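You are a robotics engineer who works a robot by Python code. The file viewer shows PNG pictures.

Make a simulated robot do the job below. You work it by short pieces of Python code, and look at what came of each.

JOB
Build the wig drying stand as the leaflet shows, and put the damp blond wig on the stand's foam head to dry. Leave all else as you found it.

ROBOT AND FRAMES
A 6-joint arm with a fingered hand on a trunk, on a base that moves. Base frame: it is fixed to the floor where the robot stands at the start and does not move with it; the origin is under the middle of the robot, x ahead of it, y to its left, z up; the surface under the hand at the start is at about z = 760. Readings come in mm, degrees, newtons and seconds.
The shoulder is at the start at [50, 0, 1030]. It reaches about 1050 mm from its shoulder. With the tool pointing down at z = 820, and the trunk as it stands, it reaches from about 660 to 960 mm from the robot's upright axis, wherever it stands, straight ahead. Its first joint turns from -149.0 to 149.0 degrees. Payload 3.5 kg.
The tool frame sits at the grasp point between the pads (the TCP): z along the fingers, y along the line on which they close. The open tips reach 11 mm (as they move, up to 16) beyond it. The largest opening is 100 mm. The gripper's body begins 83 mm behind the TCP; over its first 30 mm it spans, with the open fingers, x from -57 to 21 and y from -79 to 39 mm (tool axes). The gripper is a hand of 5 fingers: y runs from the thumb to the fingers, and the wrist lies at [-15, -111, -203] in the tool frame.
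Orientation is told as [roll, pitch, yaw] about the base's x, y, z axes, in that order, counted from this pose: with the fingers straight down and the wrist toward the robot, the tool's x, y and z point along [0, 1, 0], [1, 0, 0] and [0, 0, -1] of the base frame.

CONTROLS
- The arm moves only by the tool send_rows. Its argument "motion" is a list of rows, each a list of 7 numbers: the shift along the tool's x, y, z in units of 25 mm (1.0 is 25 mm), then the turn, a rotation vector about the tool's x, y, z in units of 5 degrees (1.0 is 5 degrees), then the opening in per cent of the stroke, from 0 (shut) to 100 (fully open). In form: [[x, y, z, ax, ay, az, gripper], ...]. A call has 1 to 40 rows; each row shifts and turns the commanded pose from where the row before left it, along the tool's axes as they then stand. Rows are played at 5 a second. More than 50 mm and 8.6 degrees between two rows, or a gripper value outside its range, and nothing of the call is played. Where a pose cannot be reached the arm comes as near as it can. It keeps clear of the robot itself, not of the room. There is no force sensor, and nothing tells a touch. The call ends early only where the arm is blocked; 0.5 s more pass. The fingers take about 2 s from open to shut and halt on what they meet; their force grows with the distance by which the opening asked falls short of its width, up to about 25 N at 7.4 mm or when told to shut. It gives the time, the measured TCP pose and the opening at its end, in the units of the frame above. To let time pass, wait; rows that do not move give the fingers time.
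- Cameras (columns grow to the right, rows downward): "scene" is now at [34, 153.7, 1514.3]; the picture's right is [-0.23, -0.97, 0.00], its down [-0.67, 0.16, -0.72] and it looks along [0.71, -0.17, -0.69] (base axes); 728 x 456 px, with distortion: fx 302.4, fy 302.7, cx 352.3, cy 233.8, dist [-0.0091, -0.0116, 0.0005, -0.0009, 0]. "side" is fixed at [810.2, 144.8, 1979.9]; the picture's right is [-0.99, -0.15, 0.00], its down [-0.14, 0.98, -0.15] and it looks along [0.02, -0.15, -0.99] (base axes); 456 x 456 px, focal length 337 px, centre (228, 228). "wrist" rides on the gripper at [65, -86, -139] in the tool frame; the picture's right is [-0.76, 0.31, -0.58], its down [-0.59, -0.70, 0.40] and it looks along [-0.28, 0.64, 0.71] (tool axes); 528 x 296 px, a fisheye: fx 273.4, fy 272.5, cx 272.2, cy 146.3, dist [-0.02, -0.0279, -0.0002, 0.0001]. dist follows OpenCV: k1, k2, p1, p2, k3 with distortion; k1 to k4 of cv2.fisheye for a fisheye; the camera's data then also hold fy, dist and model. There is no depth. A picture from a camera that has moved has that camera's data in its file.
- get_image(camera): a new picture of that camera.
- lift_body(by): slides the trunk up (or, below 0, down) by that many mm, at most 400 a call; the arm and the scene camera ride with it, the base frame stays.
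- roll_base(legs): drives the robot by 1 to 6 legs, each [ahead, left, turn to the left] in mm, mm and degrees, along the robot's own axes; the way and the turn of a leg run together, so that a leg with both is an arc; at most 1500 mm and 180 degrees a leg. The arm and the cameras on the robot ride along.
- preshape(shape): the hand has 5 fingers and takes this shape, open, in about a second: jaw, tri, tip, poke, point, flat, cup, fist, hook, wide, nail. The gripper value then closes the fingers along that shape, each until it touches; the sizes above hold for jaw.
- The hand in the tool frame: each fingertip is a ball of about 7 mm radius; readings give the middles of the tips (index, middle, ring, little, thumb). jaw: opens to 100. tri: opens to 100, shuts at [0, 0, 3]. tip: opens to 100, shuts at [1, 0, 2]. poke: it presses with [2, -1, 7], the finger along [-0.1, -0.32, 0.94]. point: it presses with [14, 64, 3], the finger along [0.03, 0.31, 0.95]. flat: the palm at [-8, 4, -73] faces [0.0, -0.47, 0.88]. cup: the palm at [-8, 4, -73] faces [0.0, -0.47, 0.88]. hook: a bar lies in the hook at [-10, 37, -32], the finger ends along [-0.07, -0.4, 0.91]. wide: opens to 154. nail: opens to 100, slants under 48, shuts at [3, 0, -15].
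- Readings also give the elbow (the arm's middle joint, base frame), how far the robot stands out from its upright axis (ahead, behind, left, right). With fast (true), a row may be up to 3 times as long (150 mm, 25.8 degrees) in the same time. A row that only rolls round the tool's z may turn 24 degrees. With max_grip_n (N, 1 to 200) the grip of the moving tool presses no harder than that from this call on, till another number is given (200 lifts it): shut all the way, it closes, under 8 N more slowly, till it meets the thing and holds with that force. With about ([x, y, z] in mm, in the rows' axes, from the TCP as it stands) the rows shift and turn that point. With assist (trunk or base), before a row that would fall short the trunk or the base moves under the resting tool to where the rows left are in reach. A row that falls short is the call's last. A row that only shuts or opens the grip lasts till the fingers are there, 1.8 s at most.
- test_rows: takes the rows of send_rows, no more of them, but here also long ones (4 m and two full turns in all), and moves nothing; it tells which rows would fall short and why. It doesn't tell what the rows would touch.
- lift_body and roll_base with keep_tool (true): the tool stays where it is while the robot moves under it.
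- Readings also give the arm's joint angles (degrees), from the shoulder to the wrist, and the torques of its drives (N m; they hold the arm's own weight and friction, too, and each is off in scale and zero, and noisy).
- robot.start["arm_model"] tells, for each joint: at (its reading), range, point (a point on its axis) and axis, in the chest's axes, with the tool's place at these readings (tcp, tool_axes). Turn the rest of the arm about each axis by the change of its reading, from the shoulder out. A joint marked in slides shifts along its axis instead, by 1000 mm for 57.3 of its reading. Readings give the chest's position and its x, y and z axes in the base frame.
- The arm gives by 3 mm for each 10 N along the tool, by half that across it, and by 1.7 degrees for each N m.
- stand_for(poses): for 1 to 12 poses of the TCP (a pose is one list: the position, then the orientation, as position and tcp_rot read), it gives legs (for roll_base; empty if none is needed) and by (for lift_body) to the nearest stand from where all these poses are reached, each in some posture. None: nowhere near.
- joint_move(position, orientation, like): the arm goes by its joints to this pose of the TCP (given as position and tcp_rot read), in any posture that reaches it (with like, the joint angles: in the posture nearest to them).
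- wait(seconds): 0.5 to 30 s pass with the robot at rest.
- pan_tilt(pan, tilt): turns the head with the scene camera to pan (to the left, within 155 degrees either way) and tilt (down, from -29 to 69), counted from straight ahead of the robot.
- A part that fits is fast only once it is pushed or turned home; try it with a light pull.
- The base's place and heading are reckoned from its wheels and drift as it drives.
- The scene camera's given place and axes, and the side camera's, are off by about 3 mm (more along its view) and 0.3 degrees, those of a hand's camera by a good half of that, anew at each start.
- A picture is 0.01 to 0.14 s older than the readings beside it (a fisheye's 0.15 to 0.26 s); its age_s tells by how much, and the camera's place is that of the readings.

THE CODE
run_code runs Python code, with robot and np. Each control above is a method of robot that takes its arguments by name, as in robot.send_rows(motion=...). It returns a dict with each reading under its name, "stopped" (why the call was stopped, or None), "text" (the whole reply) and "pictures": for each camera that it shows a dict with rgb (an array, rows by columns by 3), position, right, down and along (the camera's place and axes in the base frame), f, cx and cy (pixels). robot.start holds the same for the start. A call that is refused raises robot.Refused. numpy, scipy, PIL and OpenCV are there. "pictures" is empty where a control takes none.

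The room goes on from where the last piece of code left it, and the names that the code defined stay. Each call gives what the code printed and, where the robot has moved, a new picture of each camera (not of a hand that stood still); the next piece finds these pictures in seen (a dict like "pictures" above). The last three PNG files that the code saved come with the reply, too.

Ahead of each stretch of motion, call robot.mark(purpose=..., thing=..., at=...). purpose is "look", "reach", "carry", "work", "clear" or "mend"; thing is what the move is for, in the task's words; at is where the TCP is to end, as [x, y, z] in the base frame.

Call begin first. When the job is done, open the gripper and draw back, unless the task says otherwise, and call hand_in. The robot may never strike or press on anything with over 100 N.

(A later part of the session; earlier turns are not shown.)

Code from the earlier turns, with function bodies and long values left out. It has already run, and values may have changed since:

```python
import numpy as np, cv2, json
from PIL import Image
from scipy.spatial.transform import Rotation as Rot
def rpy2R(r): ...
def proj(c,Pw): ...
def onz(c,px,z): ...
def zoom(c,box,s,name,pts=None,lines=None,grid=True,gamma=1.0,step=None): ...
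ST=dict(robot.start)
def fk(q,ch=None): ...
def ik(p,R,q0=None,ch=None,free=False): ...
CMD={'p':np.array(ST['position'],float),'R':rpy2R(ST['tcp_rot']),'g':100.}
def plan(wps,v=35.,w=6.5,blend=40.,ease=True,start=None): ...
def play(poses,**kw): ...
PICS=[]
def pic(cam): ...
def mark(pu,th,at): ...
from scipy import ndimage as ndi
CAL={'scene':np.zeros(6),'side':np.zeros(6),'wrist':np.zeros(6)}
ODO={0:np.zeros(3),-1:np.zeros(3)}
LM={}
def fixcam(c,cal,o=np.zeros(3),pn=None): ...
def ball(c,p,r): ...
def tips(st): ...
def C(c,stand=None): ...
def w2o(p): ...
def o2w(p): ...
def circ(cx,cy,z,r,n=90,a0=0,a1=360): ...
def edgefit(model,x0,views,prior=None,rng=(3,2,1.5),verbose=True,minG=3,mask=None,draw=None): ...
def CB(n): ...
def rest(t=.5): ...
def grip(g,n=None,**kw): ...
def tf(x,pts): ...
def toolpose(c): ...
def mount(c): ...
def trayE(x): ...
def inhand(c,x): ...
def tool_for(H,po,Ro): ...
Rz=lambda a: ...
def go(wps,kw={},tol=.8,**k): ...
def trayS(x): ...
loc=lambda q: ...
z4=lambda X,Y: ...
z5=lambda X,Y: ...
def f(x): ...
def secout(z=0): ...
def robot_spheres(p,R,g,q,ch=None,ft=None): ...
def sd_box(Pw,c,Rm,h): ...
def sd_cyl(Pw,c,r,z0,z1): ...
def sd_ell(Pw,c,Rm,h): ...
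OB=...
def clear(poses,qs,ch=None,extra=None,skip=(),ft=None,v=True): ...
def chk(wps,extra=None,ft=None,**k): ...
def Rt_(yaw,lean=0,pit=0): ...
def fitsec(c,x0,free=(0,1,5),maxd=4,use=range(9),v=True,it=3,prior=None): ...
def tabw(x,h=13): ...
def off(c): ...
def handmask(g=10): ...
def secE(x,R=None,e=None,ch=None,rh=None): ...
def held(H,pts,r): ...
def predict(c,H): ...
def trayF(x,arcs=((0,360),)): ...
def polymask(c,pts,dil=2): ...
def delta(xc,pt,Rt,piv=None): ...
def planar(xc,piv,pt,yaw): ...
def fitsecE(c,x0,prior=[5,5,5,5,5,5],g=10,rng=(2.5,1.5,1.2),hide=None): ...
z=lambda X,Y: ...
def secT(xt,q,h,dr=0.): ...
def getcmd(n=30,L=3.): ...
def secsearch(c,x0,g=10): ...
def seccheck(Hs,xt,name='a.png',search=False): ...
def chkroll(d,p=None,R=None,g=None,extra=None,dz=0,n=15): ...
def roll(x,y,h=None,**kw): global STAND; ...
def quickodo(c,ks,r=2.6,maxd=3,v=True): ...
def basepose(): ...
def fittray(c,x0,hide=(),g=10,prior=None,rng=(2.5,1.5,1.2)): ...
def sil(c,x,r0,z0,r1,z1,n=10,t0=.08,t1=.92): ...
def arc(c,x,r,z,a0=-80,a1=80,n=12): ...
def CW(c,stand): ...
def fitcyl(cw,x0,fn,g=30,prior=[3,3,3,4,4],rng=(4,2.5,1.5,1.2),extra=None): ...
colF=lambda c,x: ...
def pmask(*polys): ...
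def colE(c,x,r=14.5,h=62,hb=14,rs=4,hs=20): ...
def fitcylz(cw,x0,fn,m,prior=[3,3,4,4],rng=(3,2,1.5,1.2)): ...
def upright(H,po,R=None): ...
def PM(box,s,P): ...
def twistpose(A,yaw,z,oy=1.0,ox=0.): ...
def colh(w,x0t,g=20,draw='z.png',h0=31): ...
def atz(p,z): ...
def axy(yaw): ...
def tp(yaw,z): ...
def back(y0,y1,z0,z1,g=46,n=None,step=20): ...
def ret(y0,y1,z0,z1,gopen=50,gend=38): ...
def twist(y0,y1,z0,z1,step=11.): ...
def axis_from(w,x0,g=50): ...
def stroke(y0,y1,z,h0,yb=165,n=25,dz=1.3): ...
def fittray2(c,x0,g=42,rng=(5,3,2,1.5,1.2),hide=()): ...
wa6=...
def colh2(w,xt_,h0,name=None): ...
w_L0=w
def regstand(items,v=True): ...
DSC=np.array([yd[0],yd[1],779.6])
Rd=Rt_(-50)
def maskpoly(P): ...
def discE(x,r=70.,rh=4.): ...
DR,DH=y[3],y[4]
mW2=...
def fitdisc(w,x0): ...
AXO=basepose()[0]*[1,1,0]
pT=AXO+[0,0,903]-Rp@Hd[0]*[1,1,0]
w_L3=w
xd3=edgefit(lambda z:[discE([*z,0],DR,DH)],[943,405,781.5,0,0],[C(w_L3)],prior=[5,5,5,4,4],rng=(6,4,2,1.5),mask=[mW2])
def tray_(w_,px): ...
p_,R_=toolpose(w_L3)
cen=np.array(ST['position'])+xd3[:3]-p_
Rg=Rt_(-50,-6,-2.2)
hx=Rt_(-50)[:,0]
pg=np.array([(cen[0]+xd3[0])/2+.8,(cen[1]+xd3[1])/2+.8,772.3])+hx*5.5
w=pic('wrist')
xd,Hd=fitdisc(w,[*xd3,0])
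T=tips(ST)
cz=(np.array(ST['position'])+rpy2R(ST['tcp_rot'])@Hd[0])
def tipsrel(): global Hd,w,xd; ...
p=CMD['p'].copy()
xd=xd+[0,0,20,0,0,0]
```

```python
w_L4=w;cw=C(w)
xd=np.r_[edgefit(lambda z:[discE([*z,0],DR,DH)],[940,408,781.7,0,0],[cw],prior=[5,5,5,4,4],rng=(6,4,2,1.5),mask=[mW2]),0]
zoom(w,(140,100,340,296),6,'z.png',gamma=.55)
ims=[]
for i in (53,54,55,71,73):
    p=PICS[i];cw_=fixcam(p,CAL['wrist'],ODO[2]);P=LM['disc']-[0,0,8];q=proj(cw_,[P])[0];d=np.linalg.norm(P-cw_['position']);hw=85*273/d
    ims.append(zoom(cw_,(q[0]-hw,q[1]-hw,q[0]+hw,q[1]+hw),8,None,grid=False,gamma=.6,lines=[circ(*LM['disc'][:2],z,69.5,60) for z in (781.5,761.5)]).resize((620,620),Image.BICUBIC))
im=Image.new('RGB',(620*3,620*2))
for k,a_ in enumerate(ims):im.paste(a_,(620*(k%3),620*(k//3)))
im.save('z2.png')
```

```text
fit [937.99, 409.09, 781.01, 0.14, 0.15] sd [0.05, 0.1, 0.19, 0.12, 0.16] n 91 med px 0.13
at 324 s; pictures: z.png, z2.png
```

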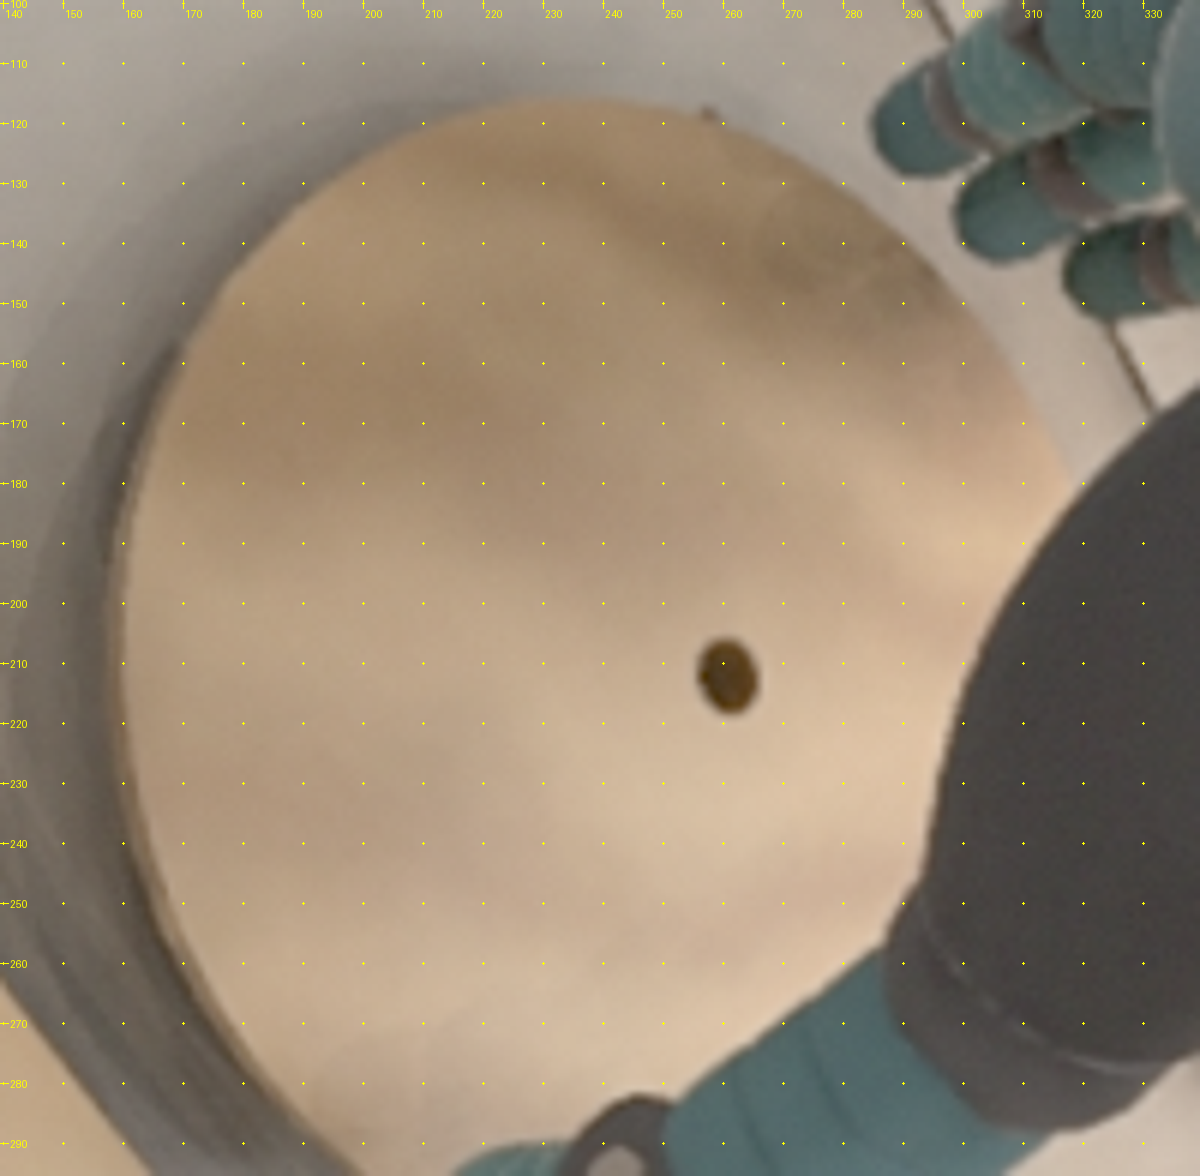

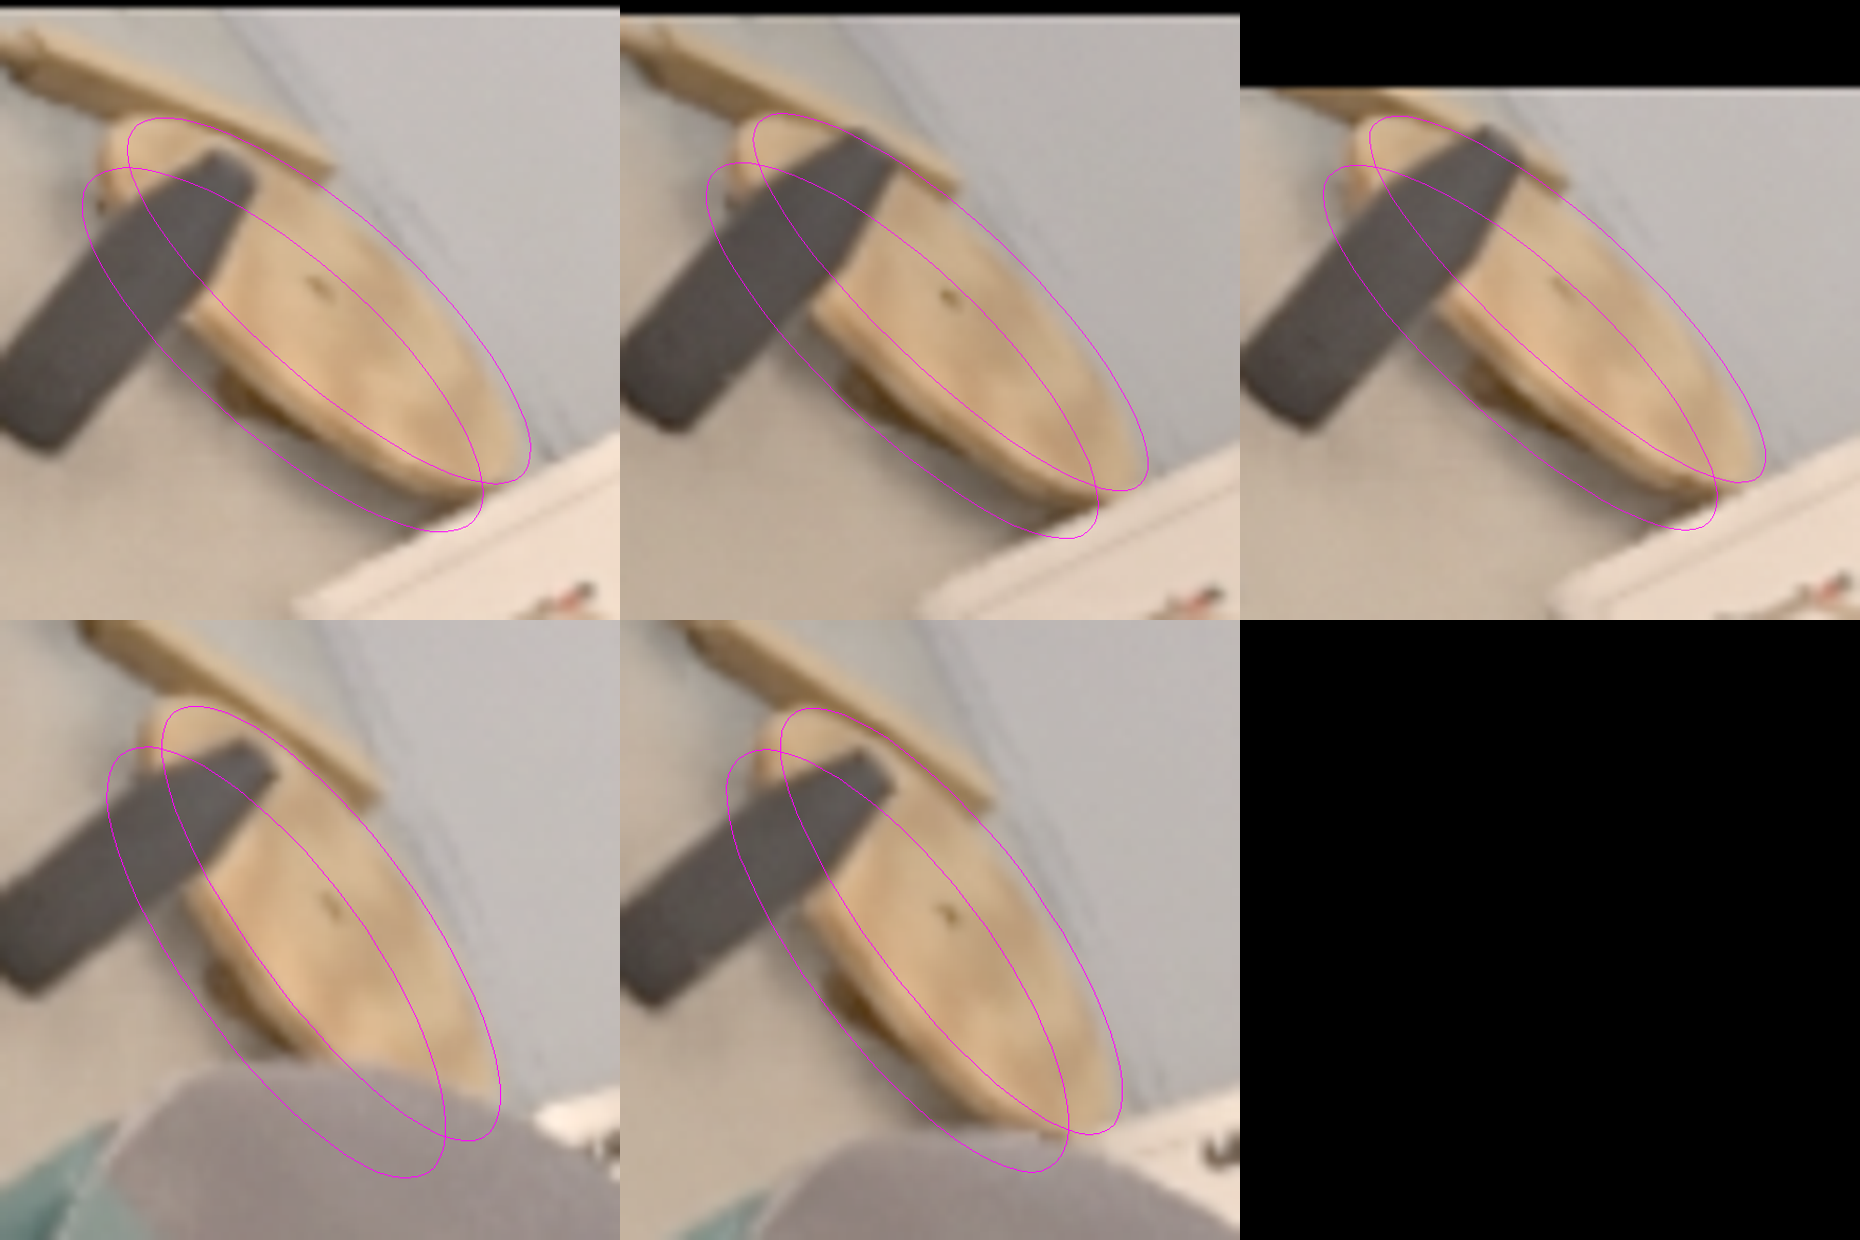

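```python
w_L3b=PICS[-2]
def tipov(w_,box,s,r=7):
    cw=C(w_);p,R=toolpose(w_);T=p+np.array(w_['st']['fingertips'])@R.T
    return zoom(cw,box,s,None,gamma=.55,lines=[ball(cw,t,r) for t in T],grid=False)
i0=tipov(w_L3,(190,236,290,296),6);i1=tipov(w_L3,(260,90,360,170),6);i2=tipov(wa6,(220,130,320,280),5);i3=tipov(w_L3b,(260,80,360,160),6)
im=Image.new('RGB',(1700,840));im.paste(i0,(0,0));im.paste(i1,(0,360));im.paste(i2,(600,0));im.paste(i3,(1100,0));im.save('z.png')
```

```text
at 324 s; pictures: z.png
```

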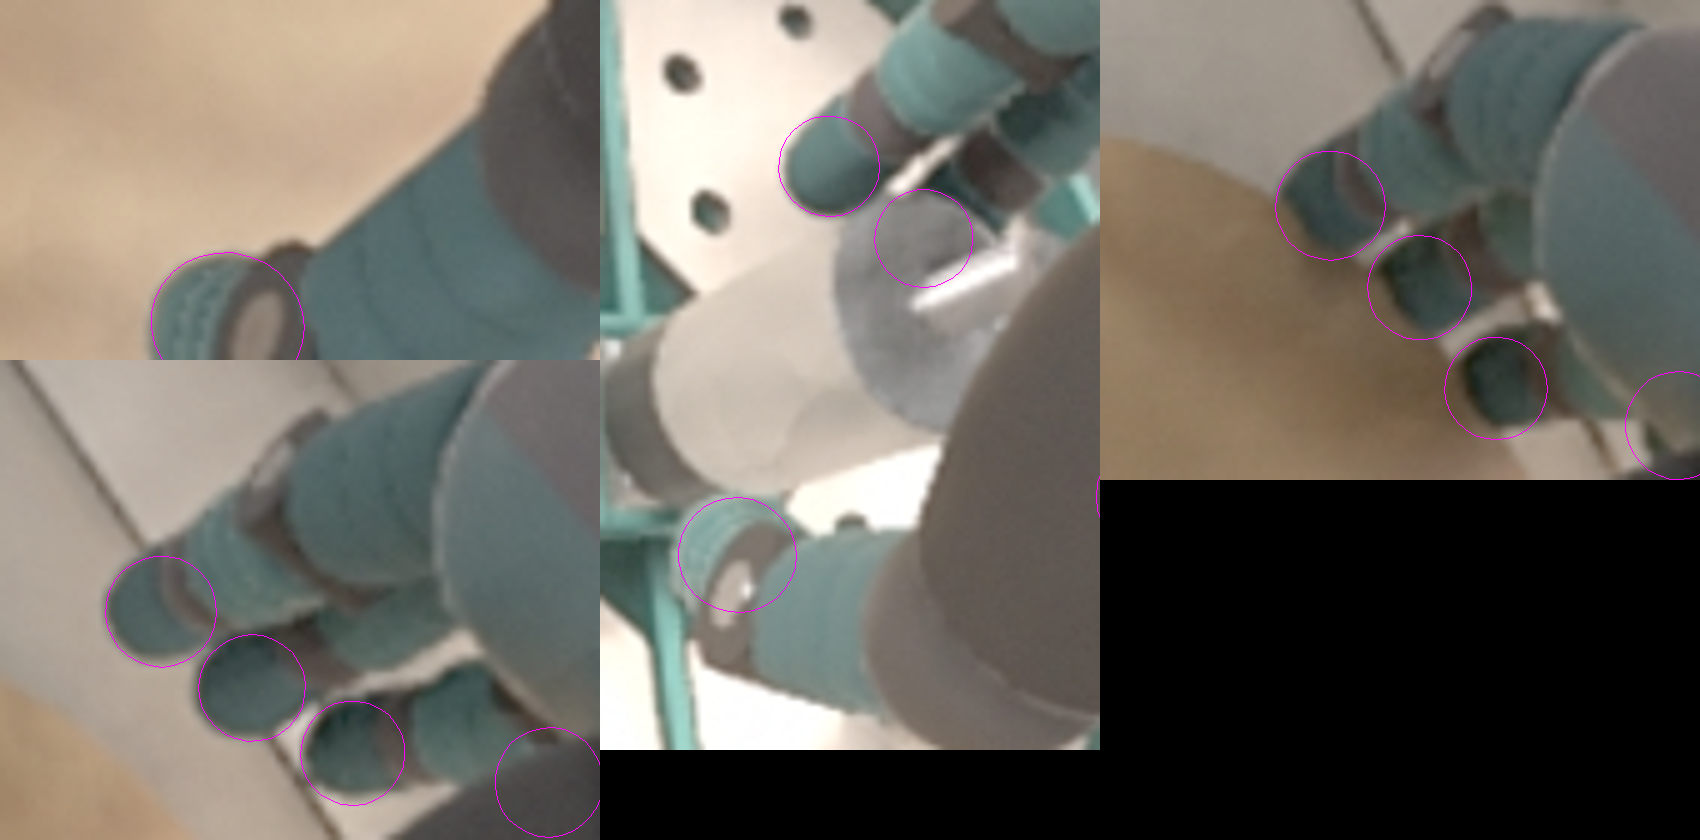

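```python
p_,R_=toolpose(w_L4);cen=np.array(ST['position'])+xd[:3]-p_;print(cen)
Rg=Rt_(-50,-6,-3.8);hy=Rt_(-50)[:,1]
pg=np.array([(cen[0]+xd[0])/2+.5,(cen[1]+xd[1])/2+1.2,768.7])+hx*7+hy*1.5
print(pg)
mark('mend','wooden disc',pg)
p=CMD['p'].copy()
play([(p,CMD['R'],90),(p+(pg-p)*[.5,.5,0],Rg,100),(atz(pg,790),Rg,100),(atz(pg,783),Rg,100),(atz(pg,776),Rg,100),(atz(pg,771),Rg,100),(pg,Rg,100)])
rest();tipsrel()
```

```text
[938.5 407.7 782.9]
[945.  412.9 768.7]
t 326.5 stop None pos [946.3 411.9 767.3] rot [-5.8, 3.7, -50.3] w 153.2 | err [ 1.3 -1.  -1.4] [ 0.1 -0.2  0.1] q [3.5, 72.8, 0.0, 17.1, -33.2, -57.3, 60.0] base [96.8, 523.2, 0.8] chz 1209.3
t 327.0 stop None pos [946.1 412.1 767.6] rot [-5.8, 3.7, -50.3] w 153.2 | err [ 1.1 -0.8 -1.1] [ 0.1 -0.2  0.1] q [3.4, 72.8, 0.0, 17.1, -33.2, -57.3, 60.1] base [96.8, 523.2, 0.8] chz 1209.3
fit [939.09, 409.34, 781.91, 0.21, 0.13] sd [0.05, 0.13, 0.13, 0.23, 0.11] n 71 med px 0.12
in tool [ -9.9  -1.9 -12.1] normal [-0.1 -0.1 -1. ]
[[6.2, 82.2, -19.5], [-11.2, 83.8, -15.5], [-27.9, 85.0, -20.1], [-47.3, 75.9, -42.2], [0.1, -84.4, -14.4]] [-0.06, 19.57, -0.89, -8.22, -0.64, 0.38, 0.03]
tips rel disc top [ 0.3 -2.   4.2 28.7  6.6] radial [85.9 85.7 89.  86.8 82.9]
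at 327 s; pictures: scene, wrist, side
```

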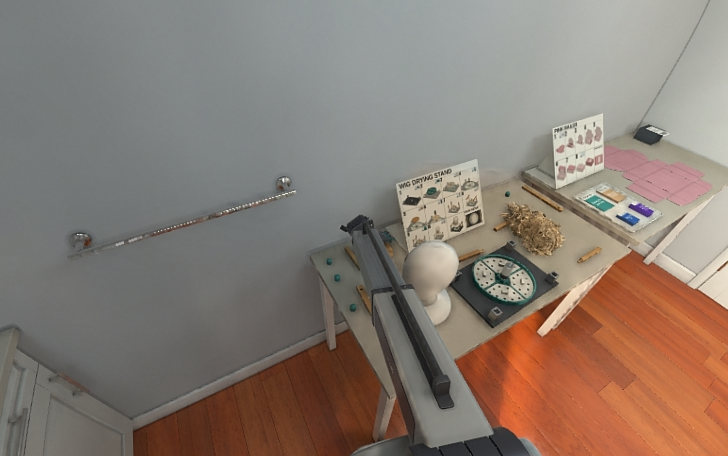

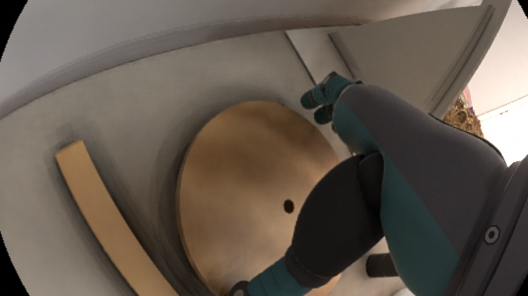

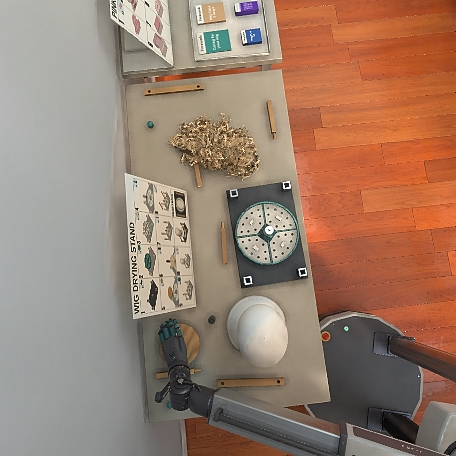

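```python
pg2=CMD['p']-hy*3.2+[0,0,-1.6]
play([(pg2,Rg,99),(pg2,Rg,94)])
grip(80,5);rest(.6);tipsrel();w_g4=w
p=CMD['p'].copy()
play([(p+[0,0,z],Rg,80) for z in (1.5,4,7,9)])
rest();xd=xd+[0,0,4,0,0,0];tipsrel();w_g5=w
i0=zoom(w_g4,(160,90,360,296),4,None,gamma=.6);i1=zoom(w_g5,(160,90,360,296),4,None,gamma=.6,lines=None)
im=Image.new('RGB',(i0.width*2,i0.height));im.paste(i0,(0,0));im.paste(i1,(i0.width,0));im.save('z.png')
```

```text
t 328.3 stop None pos [943.1 416.2 768.1] rot [-5.8, 3.7, -50.3] w 145.7 | err [0.1 0.8 1. ] [ 0.1 -0.2  0.1] q [3.2, 72.7, 0.0, 16.9, -33.3, -57.3, 60.4] base [96.8, 523.2, 0.8] chz 1209.3
t 329.4 stop None pos [942.9 415.5 770. ] rot [-5.9, 3.8, -50.3] w 135.9 | err [-0.1  0.1  2.9] [ 0.1 -0.1  0.1] q [3.2, 72.8, 0.0, 16.9, -33.3, -57.3, 60.3] base [96.8, 523.2, 0.8] chz 1209.4
tips [[5.7, 73.1, -12.1], [-11.1, 74.8, -7.2], [-27.8, 73.0, -9.1], [-43.4, 65.5, -30.0], [0.1, -74.9, -7.4]]
t 330.0 stop None pos [943.2 415.1 770.4] rot [-5.9, 3.7, -50.3] w 136.0 | err [ 0.2 -0.3  3.3] [ 0.  -0.1  0.1] q [3.3, 72.8, 0.0, 17.0, -33.2, -57.4, 60.2] base [96.8, 523.2, 0.8] chz 1209.3
fit [935.63, 414.62, 787.12, 5.14, -2.51] sd [0.06, 0.26, 0.3, 0.38, 0.37] n 45 med px 0.22
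in tool [ -7.5  -5.7 -16.2] normal [-0.2 -0.  -1. ]
[[5.7, 72.6, -11.0], [-11.1, 74.8, -7.2], [-28.1, 72.9, -9.4], [-44.0, 63.8, -28.2], [0.1, -74.9, -7.4]] [-0.62, 17.22, -0.91, -8.53, 0.05, 0.0, -0.09]
tips rel disc top [-11.6 -13.7  -9.7  11.2  -5. ] radial [78.7 79.9 80.9 78.6 70. ]
t 331.0 stop None pos [942.9 416.2 778.3] rot [-5.9, 3.7, -50.3] w 134.9 | err [-0.1  0.8  2.2] [ 0.  -0.1  0.1] q [3.2, 73.3, 0.0, 16.7, -33.0, -57.8, 59.9] base [96.8, 523.2, 0.8] chz 1209.3
t 331.5 stop None pos [943.  416.  778.4] rot [-5.9, 3.8, -50.3] w 135.0 | err [0.  0.6 2.3] [ 0.1 -0.1  0.1] q [3.3, 73.3, 0.0, 16.8, -33.0, -57.8, 59.9] base [96.8, 523.2, 0.8] chz 1209.3
fit [936.74, 411.18, 788.81, 5.45, -0.04] sd [0.18, 0.31, 0.31, 0.27, 0.23] n 21 med px 0.17
in tool [ -8.2  -0.7 -10.5] normal [-0.2  0.  -1. ]
[[6.2, 69.9, -9.8], [-11.4, 73.0, -7.5], [-26.3, 70.0, -8.0], [-44.0, 63.8, -28.2], [0.2, -70.9, -4.6]] [0.2, 19.36, -0.78, -7.8, -0.54, 0.35, -0.04]
tips rel disc top [-6.8 -7.5 -5.3 17.  -2. ] radial [71.8 73.5 72.9 74.  70.9]
at 332 s; pictures: scene, wrist, side, z.png
```

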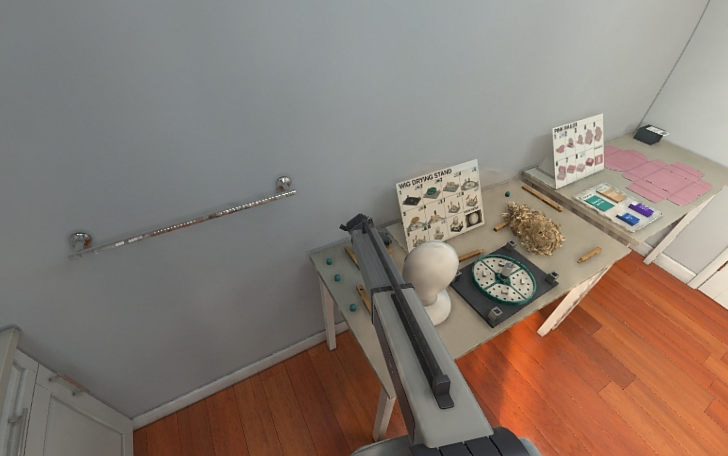

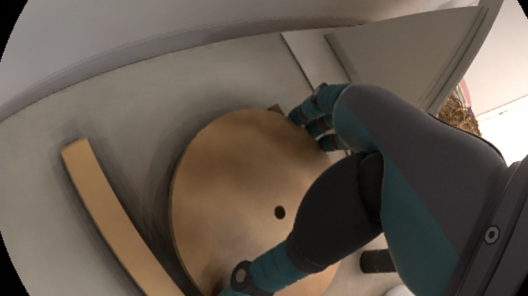

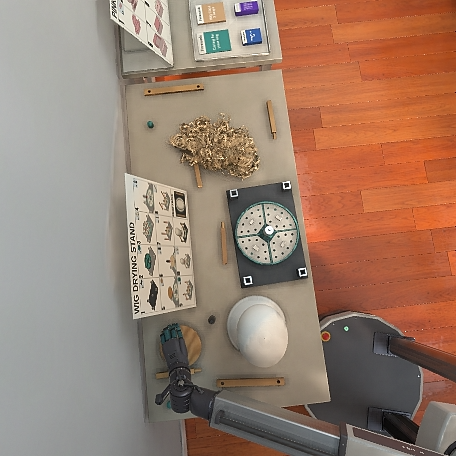

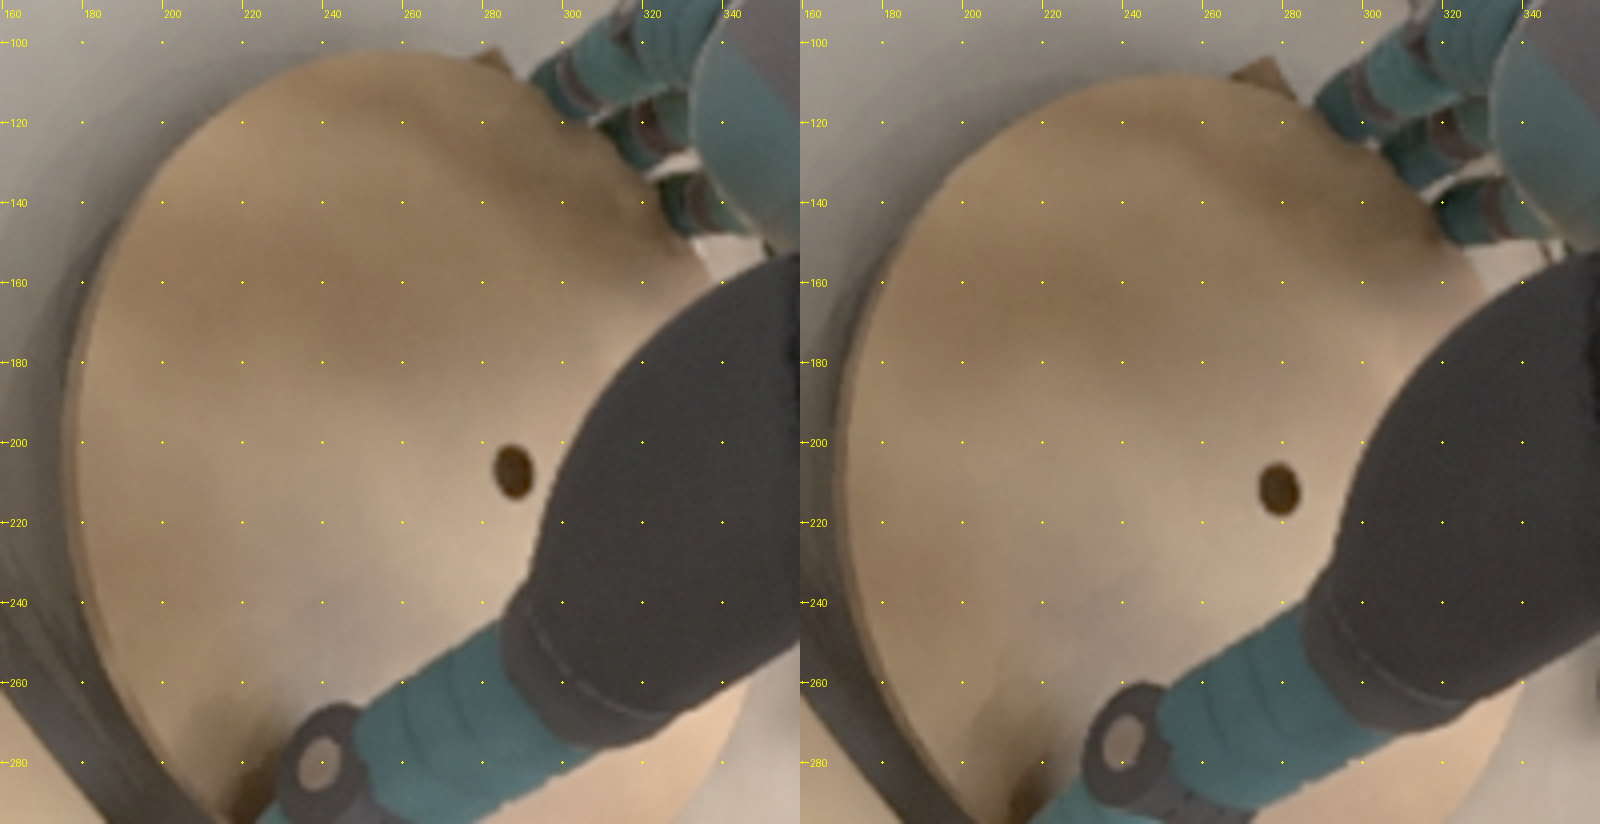

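```python
def rimpts(w,box_mask,x0):
    cw=C(w);best=None
    for rx in (-8,0,8):
        for ry in (-8,0,8):
            for dz in (-5,2):
                y=edgefit(lambda z:[discE([*z,0],DR,DH)],[x0[0],x0[1],x0[2]+dz,rx,ry],[cw],prior=[8,8,8,10,10],rng=(8,5,3,1.5),mask=[box_mask],verbose=False)
                q=proj(cw,[y[:3]])[0]
                g=ndi.gaussian_gradient_magnitude(cw['rgb'].astype(float)[...,0],1.0)
                P=proj(cw,tf([*y,0],circ(0,0,0,DR,120)));ok=(P[:,1]<293)&(P[:,0]<520)
                P=P[ok];P=P[~box_mask[P[:,1].astype(int),P[:,0].astype(int)]]
                P2=proj(cw,tf([*y,0],circ(0,0,0,DH,24)))
                sc_=np.minimum(ndi.map_coordinates(g,[P[:,1],P[:,0]],order=1),6).mean()+.5*np.minimum(ndi.map_coordinates(g,[P2[:,1],P2[:,0]],order=1),25).mean()/4
                if best is None or sc_>best[0]:best=(sc_,y)
    return np.r_[best[1],0]
mW3=maskpoly([(215,296),(228,268),(245,256),(282,238),(289,215),(310,180),(335,160),(316,146),(304,130),(284,116),(262,104),(325,74),(528,150),(528,296),(352,296),(352,250),(320,278),(280,296)])
I=[]
for w_ in (w_g4,w_g5):
    x_=rimpts(w_,mW3,[937,412,783]);H=inhand(w_,x_);print(x_.round(2),'in tool',H[0].round(1),H[1][:,2].round(3))
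    T=np.array(w_['st']['fingertips']);L=(T-H[0])@H[1];print('tips h',L[:,2].round(1),'radial',np.linalg.norm(L[:,:2],axis=1).round(1))
    I.append(zoom(C(w_),(160,90,360,296),4,None,gamma=.6,lines=[e[0] for e in discE(x_,DR,DH)],grid=False))
im=Image.new('RGB',(I[0].width*2,I[0].height));im.paste(I[0],(0,0));im.paste(I[1],(I[0].width,0));im.save('z.png')
```

```text
[934.9 410.5 782.4  -4.8  -0.9   0. ] in tool [-10.2  -2.6 -11.3] [-0.1 -0.1 -1. ]
tips h [-11.7 -14.8 -11.4   9.4   5.6] radial [76.  76.1 76.8 75.8 72.9]
[932.5 413.1 783.3  -0.9  -0.2   0. ] in tool [-9.7 -4.5 -4.5] [-0.1 -0.1 -1. ]
tips h [-2.1 -3.  -0.9 21.3  4.5] radial [76.2 77.5 76.4 77.2 67. ]
at 332 s; pictures: z.png
```

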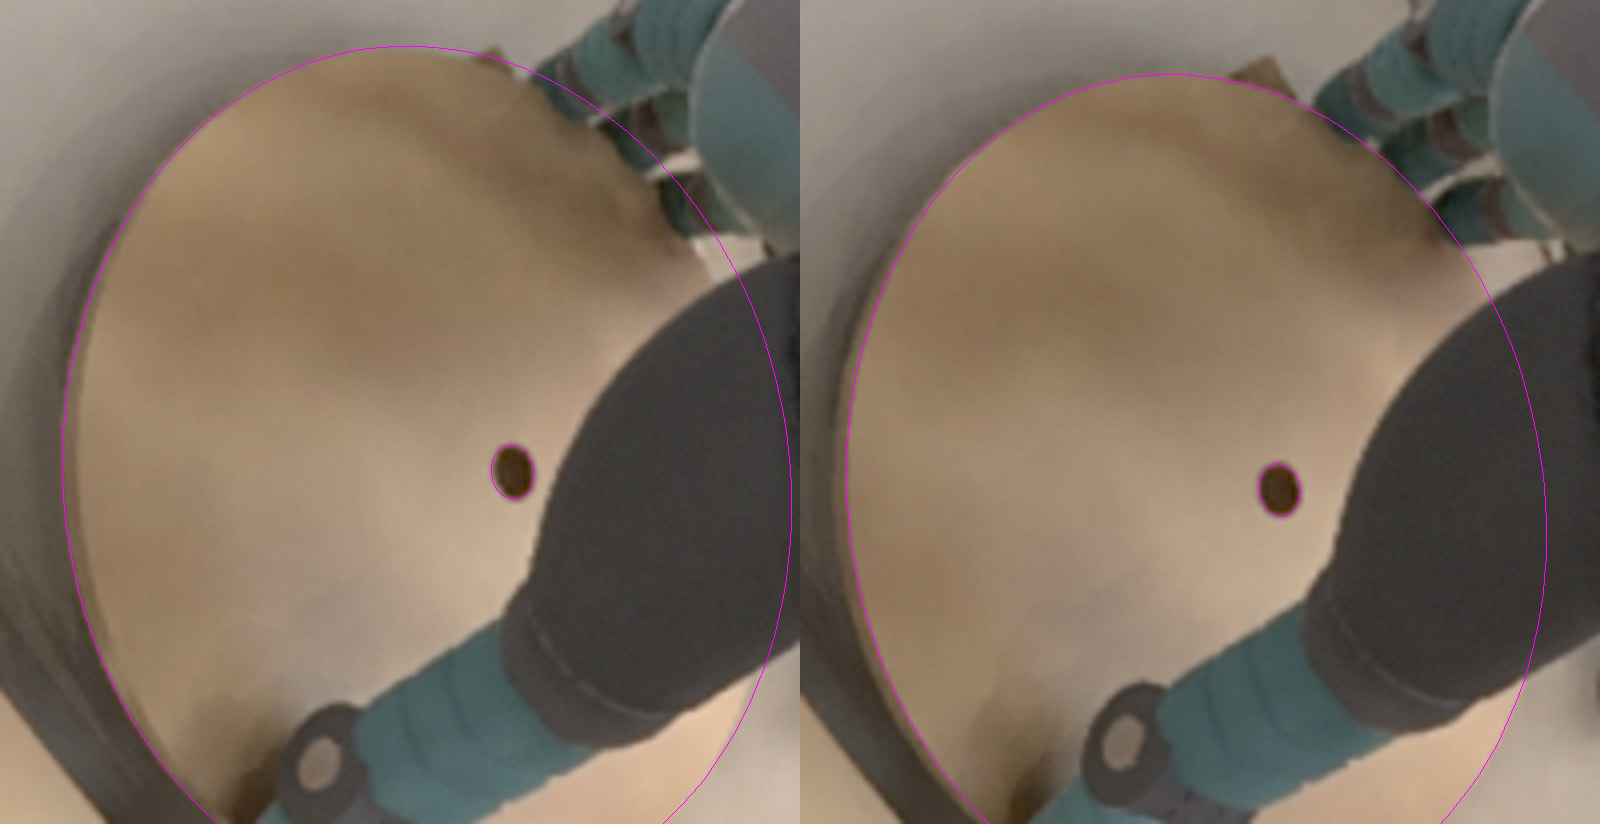

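```python
i0=zoom(w_g5,(255,92,300,125),14,None,gamma=.7,step=5)
i1=zoom(w_L4,(145,140,190,215),9,None,gamma=.45,step=10)
i2=zoom(w_g5,(160,125,205,200),9,None,gamma=.45,step=10)
im=Image.new('RGB',(1450,680));im.paste(i0,(0,0));im.paste(i1,(632,0));im.paste(i2,(1040,0));im.save('z.png')
i0=zoom(wa6,(240,80,370,200),6,None,gamma=.6);i1=zoom(PICS[70],(225,100,355,220),6,None,gamma=.6)
im=Image.new('RGB',(1560,720));im.paste(i0,(0,0));im.paste(i1,(780,0));im.save('z2.png')
print(PICS[70]['st']['fingertips'],wa6['st']['fingertips'])
for i in (53,54,55):
    p=PICS[i];cw_=fixcam(p,CAL['wrist'],ODO[2]);P=LM['disc']-[0,0,8];q=proj(cw_,[P])[0];d=np.linalg.norm(P-cw_['position']);hw=85*273/d
    box=[int(round(b)) for b in (q[0]-hw,q[1]-hw,q[0]+hw,q[1]+hw)];s_=620/(box[2]-box[0])
    pts={53:[(218,392),(243,417),(320,442)],54:[(220,393),(243,416),(330,452)],55:[(222,378),(245,402),(335,440)]}[i]
    print([w2o(onz(cw_,(box[0]+x/s_-.5,box[1]+y/s_-.5),760)).round(0) for x,y in pts])
```

```text
[[7.3, 5.7, 2.2], [-9.0, 2.7, 1.9], [-22.1, -18.8, -53.0], [-31.5, -16.8, -61.0], [4.6, -4.4, 0.8]] [[8.9, 27.4, 4.5], [-8.6, 26.7, 3.9], [-22.7, -17.3, -40.9], [-33.2, -16.5, -49.0], [0.2, -29.4, 3.0]]
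[array([907., 357., 760.]), array([913., 351., 760.]), array([941., 358., 760.])]
[array([906., 353., 760.]), array([912., 348., 760.]), array([945., 355., 760.])]
[array([908., 359., 760.]), array([913., 353., 760.]), array([947., 360., 760.])]
at 332 s; pictures: z.png, z2.png
```

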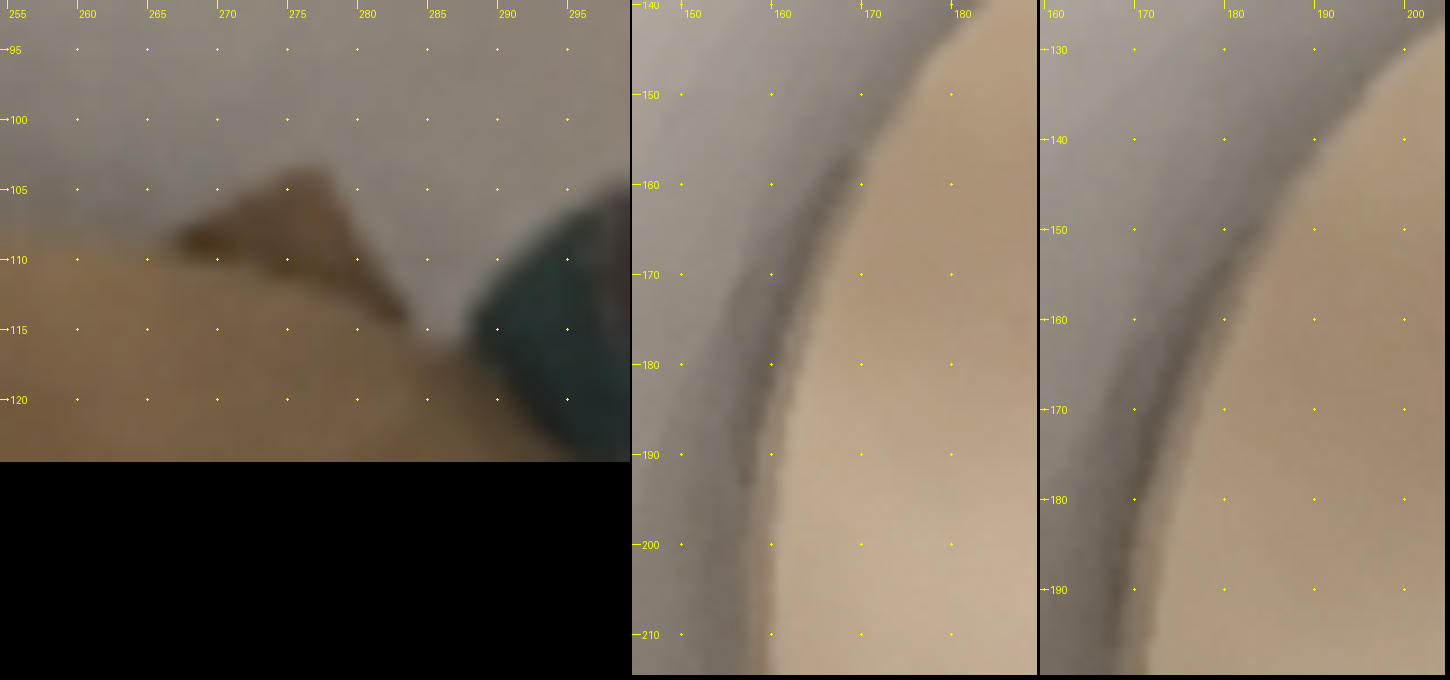

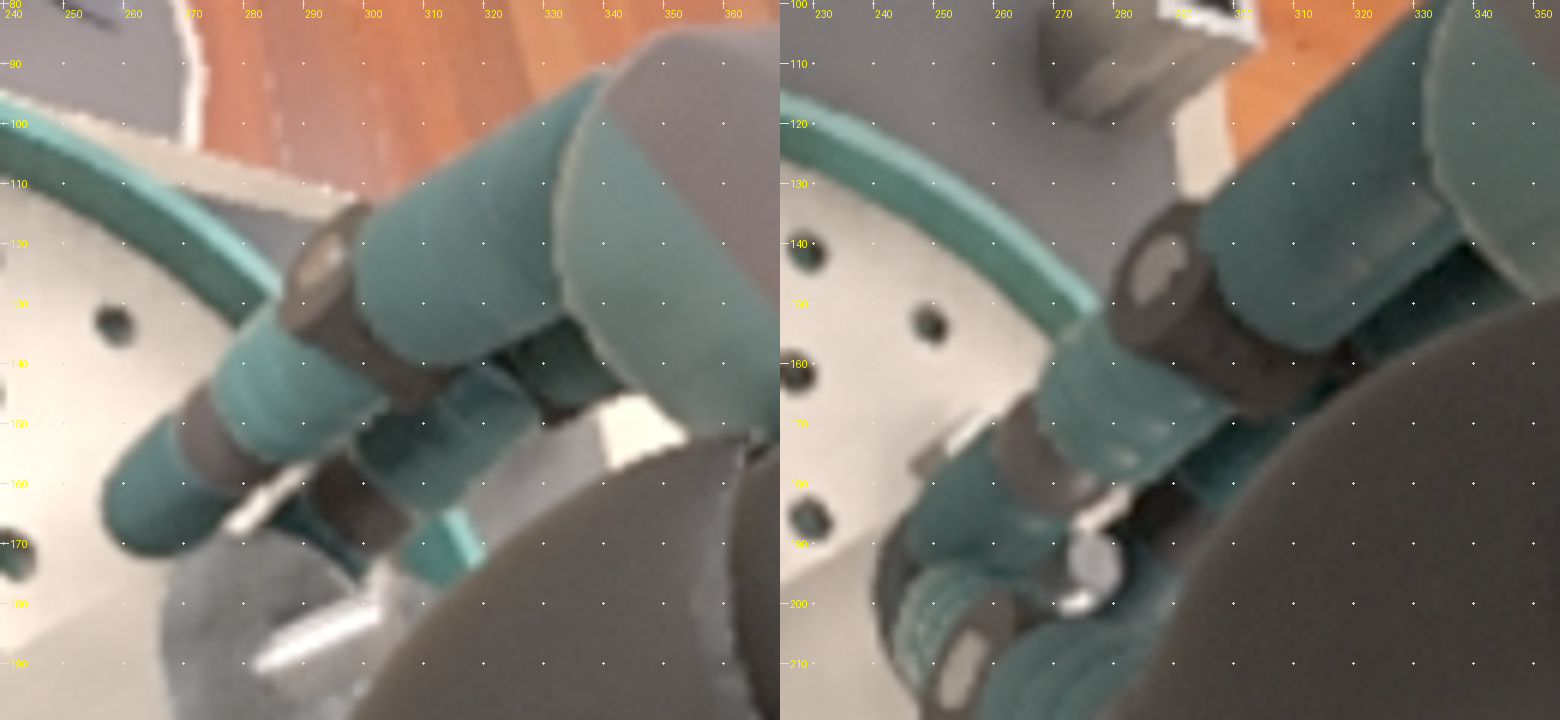

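```python
cw=C(w_g5)
for z in (774,):
    print([onz(cw,p,z).round(1) for p in ((267,108.5),(277,103.2),(283.5,114.7))])
cw=C(w_L4);print([onz(cw,p,762).round(1) for p in ((168.5,156),(157,175),(156.5,194))])
for w_,pip,dip in ((wa6,(293,123.5),(277,152)),(PICS[70],(287.5,144),(268.5,175))):
    for xx in (17,19):
        o,d=tray_(w_,pip);print('PIP',(o+d*(xx-o[0])/d[0]).round(1),end=' ')
    o,d=tray_(w_,dip);print('DIP',(o+d*(9-o[0])/d[0]).round(1),'tip',w_['st']['fingertips'][0])
print(o2w(np.array([945.2,402.5,0])),DSC)
```

```text
[array([1004.2,  385.8,  774. ]), array([1007.9,  373.6,  774. ]), array([998. , 370.8, 774. ])]
[array([991.3, 452.9, 762. ]), array([980.7, 464.3, 762. ]), array([969.3, 468.2, 762. ])]
PIP [ 17.   36.7 -31.3] PIP [ 19.   31.7 -35.7] DIP [ 9.  31.6 -7.2] tip [8.9, 27.4, 4.5]
PIP [ 17.   16.6 -34.7] PIP [ 19.   12.5 -38.9] DIP [ 9.  10.7 -8.8] tip [7.3, 5.7, 2.2]
[949.2 382.5   0. ] [945.2 403.5 779.6]
at 332 s; pictures: none, as the robot has not moved
```

```python
def Rs(az,th,rl=0):
    """fingers below: tool z toward azimuth az, th below the horizontal"""
    return Rt_(az+180,0,-(90-th))@Rot.from_euler('z',rl,degrees=True).as_matrix()
def dirv(az): return np.array([np.cos(np.radians(az)),np.sin(np.radians(az)),0])
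cwL0=C(w_L0)
PA=[onz(cwL0,p,777.5) for p in ((123,113),(145.5,175.3))];print('post A',np.round(PA,1),'tenon tip',onz(cwL0,(150.5,188.5),770).round(1))
PAw=[o2w(p) for p in PA]
def sd_cap(X,a,b,r):
    a=np.array(a,float);b=np.array(b,float);t=np.clip((X-a)@(b-a)/((b-a)@(b-a)),0,1);return np.linalg.norm(X-a-t[:,None]*(b-a),axis=1)-r
_t=o2w(onz(cwL0,(150.5,188.5),770))
OB['postA']=lambda X:sd_cap(X,atz(PAw[0],769.5),atz(_t,769.5),9.5)
OB['railA']=lambda X:sd_box(X,atz((LM['rAf']+LM['rAn'])/2,766.5),Rz(9.8),np.array([114,12.5,5.5]))
DC=np.array([932.5,413.1,781.5])
for az in (-20,-25,-30,-35):
    R=Rs(az,18);p=atz(DC-dirv(az)*52,786)
    q,e=ik(p,R,q0=[4,72,0,15,-30,-50,150]);print(az,q,round(e,1),clear([(p,R,20)],[q]))
for az in (-55,-60,-65,-70):
    R=Rs(az,0);p=atz(AXO-dirv(az)*52,864)
    q,e=ik(p,R,q0=[40,72,0,5,-30,-30,150]);print(az,q,round(e,1));clear([(p,R,6)],[q])
```

```text
post A [[994.3 522.8 777.5]
 [871.3 488.4 777.5]] tenon tip [849.  480.8 770. ]
clear {'table': (-3, 0, 15), 'head': (5, 0, 21), 'postA': (2, 0, 19), 'railA': (21, 0, 2)}
-20 [ 10.5  65.2   0.    8.7  12.7 -28.2 172. ] 74.0 {'leaflet': (148, 0, 11), 'wall': (181, 0, 11), 'table': (-3, 0, 15), 'head': (5, 0, 21), 'spike': (103, 0, 8), 'sockets': (232, 0, 9), 'table2': (1057, 0, 11), 'stud': (400, 0, 9), 'wig': (618, 0, 9), 'postA': (2, 0, 19), 'railA': (21, 0, 2)}
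clear {'table': (-3, 0, 15), 'head': (2, 0, 21), 'postA': (0, 0, 19), 'railA': (24, 0, 2)}
-25 [ 10.9  64.5   0.    8.7  15.4 -26.5 172. ] 96.1 {'leaflet': (151, 0, 11), 'wall': (178, 0, 11), 'table': (-3, 0, 15), 'head': (2, 0, 21), 'spike': (110, 0, 14), 'sockets': (246, 0, 9), 'table2': (1060, 0, 11), 'stud': (406, 0, 21), 'wig': (632, 0, 9), 'postA': (0, 0, 19), 'railA': (24, 0, 2)}
clear {'table': (-3, 0, 15), 'head': (1, 0, 21), 'postA': (-1, 0, 19), 'railA': (25, 0, 1)}
-30 [ 11.1  63.8   0.    8.7  18.3 -24.5 172. ] 117.9 {'leaflet': (154, 0, 11), 'wall': (176, 0, 11), 'table': (-3, 0, 15), 'head': (1, 0, 21), 'spike': (115, 0, 11), 'sockets': (260, 0, 9), 'table2': (1063, 0, 11), 'stud': (404, 0, 21), 'wig': (639, 0, 11), 'postA': (-1, 0, 19), 'railA': (25, 0, 1)}
clear {'table': (-3, 0, 15), 'head': (0, 0, 21), 'postA': (-5, 0, 16), 'railA': (25, 0, 0)}
-35 [ 11.2  62.9   0.    8.6  21.4 -22.  172. ] 139.3 {'leaflet': (157, 0, 11), 'wall': (171, 0, 20), 'table': (-3, 0, 15), 'head': (0, 0, 21), 'spike': (119, 0, 11), 'sockets': (262, 0, 21), 'table2': (1065, 0, 11), 'stud': (403, 0, 21), 'wig': (642, 0, 11), 'postA': (-5, 0, 16), 'railA': (25, 0, 0)}
-55 [ 45.8  64.8   0.    5.2  12.4 -10.  172. ] 59.2
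clear {'head': (36, 0, 7), 'sockets': (36, 0, 0), 'stud': (28, 0, 11)}
-60 [ 45.9  64.2   0.    5.3  14.7  -8.3 172. ] 82.2
clear {'head': (15, 0, 7), 'sockets': (42, 0, 0), 'stud': (28, 0, 11)}
-65 [ 46.   63.4   0.    5.3  17.3  -6.3 172. ] 104.9
clear {'head': (-5, 0, 7), 'sockets': (44, 0, 3), 'stud': (28, 0, 11)}
-70 [ 45.9  62.6   0.    5.4  20.2  -4.  172. ] 127.3
clear {'head': (-25, 0, 7), 'sockets': (35, 0, 3), 'stud': (28, 0, 11)}
at 332 s; pictures: none, as the robot has not moved
```

```python
for th in (18,22):
  for az in (-8,-12,-16,-20,-25):
    R=Rs(az,th);p=atz(DC-dirv(az)*50,785)
    q,e=ik(p,R,q0=[4,72,0,15,-20,-35,-150]);b=clear([(p,R,20)],[q],v=False);print(th,az,q,round(e,1),{k:v for k,v in b.items() if v[0]<40})
for az in (-48,-52,-55,-60,-65):
    R=Rs(az,0);p=atz(AXO-dirv(az)*52,864)
    q,e=ik(p,R,q0=[40,72,0,5,-30,-30,-150]);b=clear([(p,R,6)],[q],v=False);print(az,q,round(e,1),{k:v for k,v in b.items() if v[0]<50})
```

```text
18 -8 [   6.5   66.3    0.     9.1   -6.1  -31.2 -172. ] 10.7 {'table': (-4, 0, 15), 'head': (12, 0, 9), 'postA': (6, 0, 20), 'railA': (21, 0, 3)}
18 -12 [   6.1   66.4    0.     9.2   -7.5  -31.8 -168.1] 0.0 {'table': (-4, 0, 15), 'head': (16, 0, 9), 'postA': (4, 0, 20), 'railA': (19, 0, 3)}
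18 -16 [   4.7   66.6    0.     9.3  -13.   -32.8 -159.1] 0.0 {'table': (-4, 0, 15), 'head': (22, 0, 9), 'postA': (3, 0, 20), 'railA': (20, 0, 3)}
18 -20 [   3.4   66.7    0.     9.6  -17.9  -34.3 -150.6] 0.0 {'table': (-4, 0, 15), 'head': (29, 0, 9), 'postA': (2, 0, 19), 'railA': (23, 0, 2)}
18 -25 [   1.8   67.     0.    10.   -23.2  -36.6 -141. ] 0.0 {'table': (-4, 0, 15), 'head': (39, 0, 9), 'postA': (0, 0, 19), 'railA': (25, 0, 4)}
22 -8 [   6.3   67.5    0.     9.5   -5.8  -36.5 -172. ] 13.1 {'table': (-2, 0, 15), 'head': (18, 0, 9), 'postA': (9, 0, 20), 'railA': (25, 0, 3)}
22 -12 [   6.2   67.7    0.     9.6   -5.7  -37.  -169.7] 0.0 {'table': (-2, 0, 15), 'head': (21, 0, 9), 'postA': (7, 0, 20), 'railA': (23, 0, 3)}
22 -16 [   5.    67.8    0.     9.7  -10.1  -37.8 -161.8] 0.0 {'table': (-2, 0, 15), 'head': (26, 0, 9), 'postA': (6, 0, 19), 'railA': (24, 0, 3)}
22 -20 [   3.7   68.     0.    10.   -14.1  -38.9 -154.2] 0.0 {'table': (-2, 0, 15), 'head': (32, 0, 9), 'postA': (4, 0, 19), 'railA': (25, 0, 2)}
22 -25 [   2.3   68.2    0.    10.4  -18.5  -40.8 -145.3] 0.0 {'table': (-2, 0, 15), 'postA': (2, 0, 19), 'railA': (28, 0, 2)}
-48 [  42.4   65.9    0.     5.3  -21.9  -14.  -154.8] 0.0 {'sockets': (31, 0, 0), 'stud': (28, 0, 11)}
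-52 [  40.5   66.1    0.     5.5  -36.3  -16.8 -137.3] 0.0 {'head': (49, 0, 7), 'sockets': (33, 0, 0), 'stud': (28, 0, 11)}
-55 [  39.1   66.2    0.     5.8  -43.6  -19.5 -127.8] 0.0 {'head': (36, 0, 7), 'sockets': (36, 0, 0), 'stud': (28, 0, 11)}
-60 [  37.    66.6    0.     6.2  -51.1  -24.6 -116.6] 0.0 {'head': (15, 0, 7), 'sockets': (42, 0, 0), 'stud': (28, 0, 11)}
-65 [  35.    67.     0.     6.8  -55.2  -30.  -109. ] 0.0 {'head': (-5, 0, 7), 'sockets': (44, 0, 3), 'stud': (28, 0, 11)}
at 332 s; pictures: none, as the robot has not moved
```

```python
def jpath(qs,gs,step=12.,v=45.,ease=True):
    """poses along a smooth joint path through the postures qs"""
    from scipy.interpolate import PchipInterpolator
    qs=np.array(qs,float);P=[fk(q)[:2] for q in qs]
    sg=[max(np.abs(qs[i+1]-qs[i])[[4,5,6]].max()/step,np.degrees(Rot.from_matrix(P[i+1][1]@P[i][1].T).magnitude())/step,np.linalg.norm(P[i+1][0]-P[i][0])/v,1) for i in range(len(qs)-1)]
    T=np.r_[0,np.cumsum(sg)];f=PchipInterpolator(T,qs);n=int(np.ceil(T[-1]+1.5));wt=np.ones(n)
    if ease and n>=4:wt[0]=wt[-1]=.45;wt[1]=wt[-2]=.8
    ts=np.cumsum(wt)/wt.sum()*T[-1]
    return [(*fk(f(t))[:2],float(np.interp(t,T,gs))) for t in ts],np.array([f(t) for t in ts])
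AZ,TH=-16,20;Rk=Rs(AZ,TH)
pE=atz(DC-dirv(AZ)*(69.5+7),785)
pH=pE+[0,0,22]-dirv(AZ)*6
pL=CMD['p']+[-25,12,95]
qL,_=ik(pL,Rt_(-45));qH,e=ik(pH,Rk,q0=[5,68,0,10,-10,-38,-160]);print(qL,qH,e)
qM=(qL+qH)/2;qM[1]+=1
qN=ik(pH+[0,0,35],Rs(AZ-6,TH+6),q0=qH)[0]
ps,qs=jpath([qL,qM,qN,qH],[100,50,20,16]);print(len(ps),np.array([p[0] for p in ps]).round(0)[::2]);clear(ps,qs)
```

```text
[  3.3  78.8   0.   12.3 -30.4 -53.8  55.3] [   4.2   68.     0.     7.4  -11.8  -36.2 -159.7] 4.0515891149471387e-13
20 [[914. 428. 867.]
 [897. 426. 854.]
 [882. 421. 843.]
 [870. 415. 837.]
 [861. 408. 836.]
 [857. 405. 838.]
 [858. 408. 842.]
 [859. 418. 845.]
 [858. 430. 844.]
 [853. 436. 826.]]
clear {'table': (21, 19, 15), 'head': (8, 19, 9), 'postA': (22, 19, 17), 'railA': (25, 19, 2)}
at 332 s; pictures: none, as the robot has not moved
```

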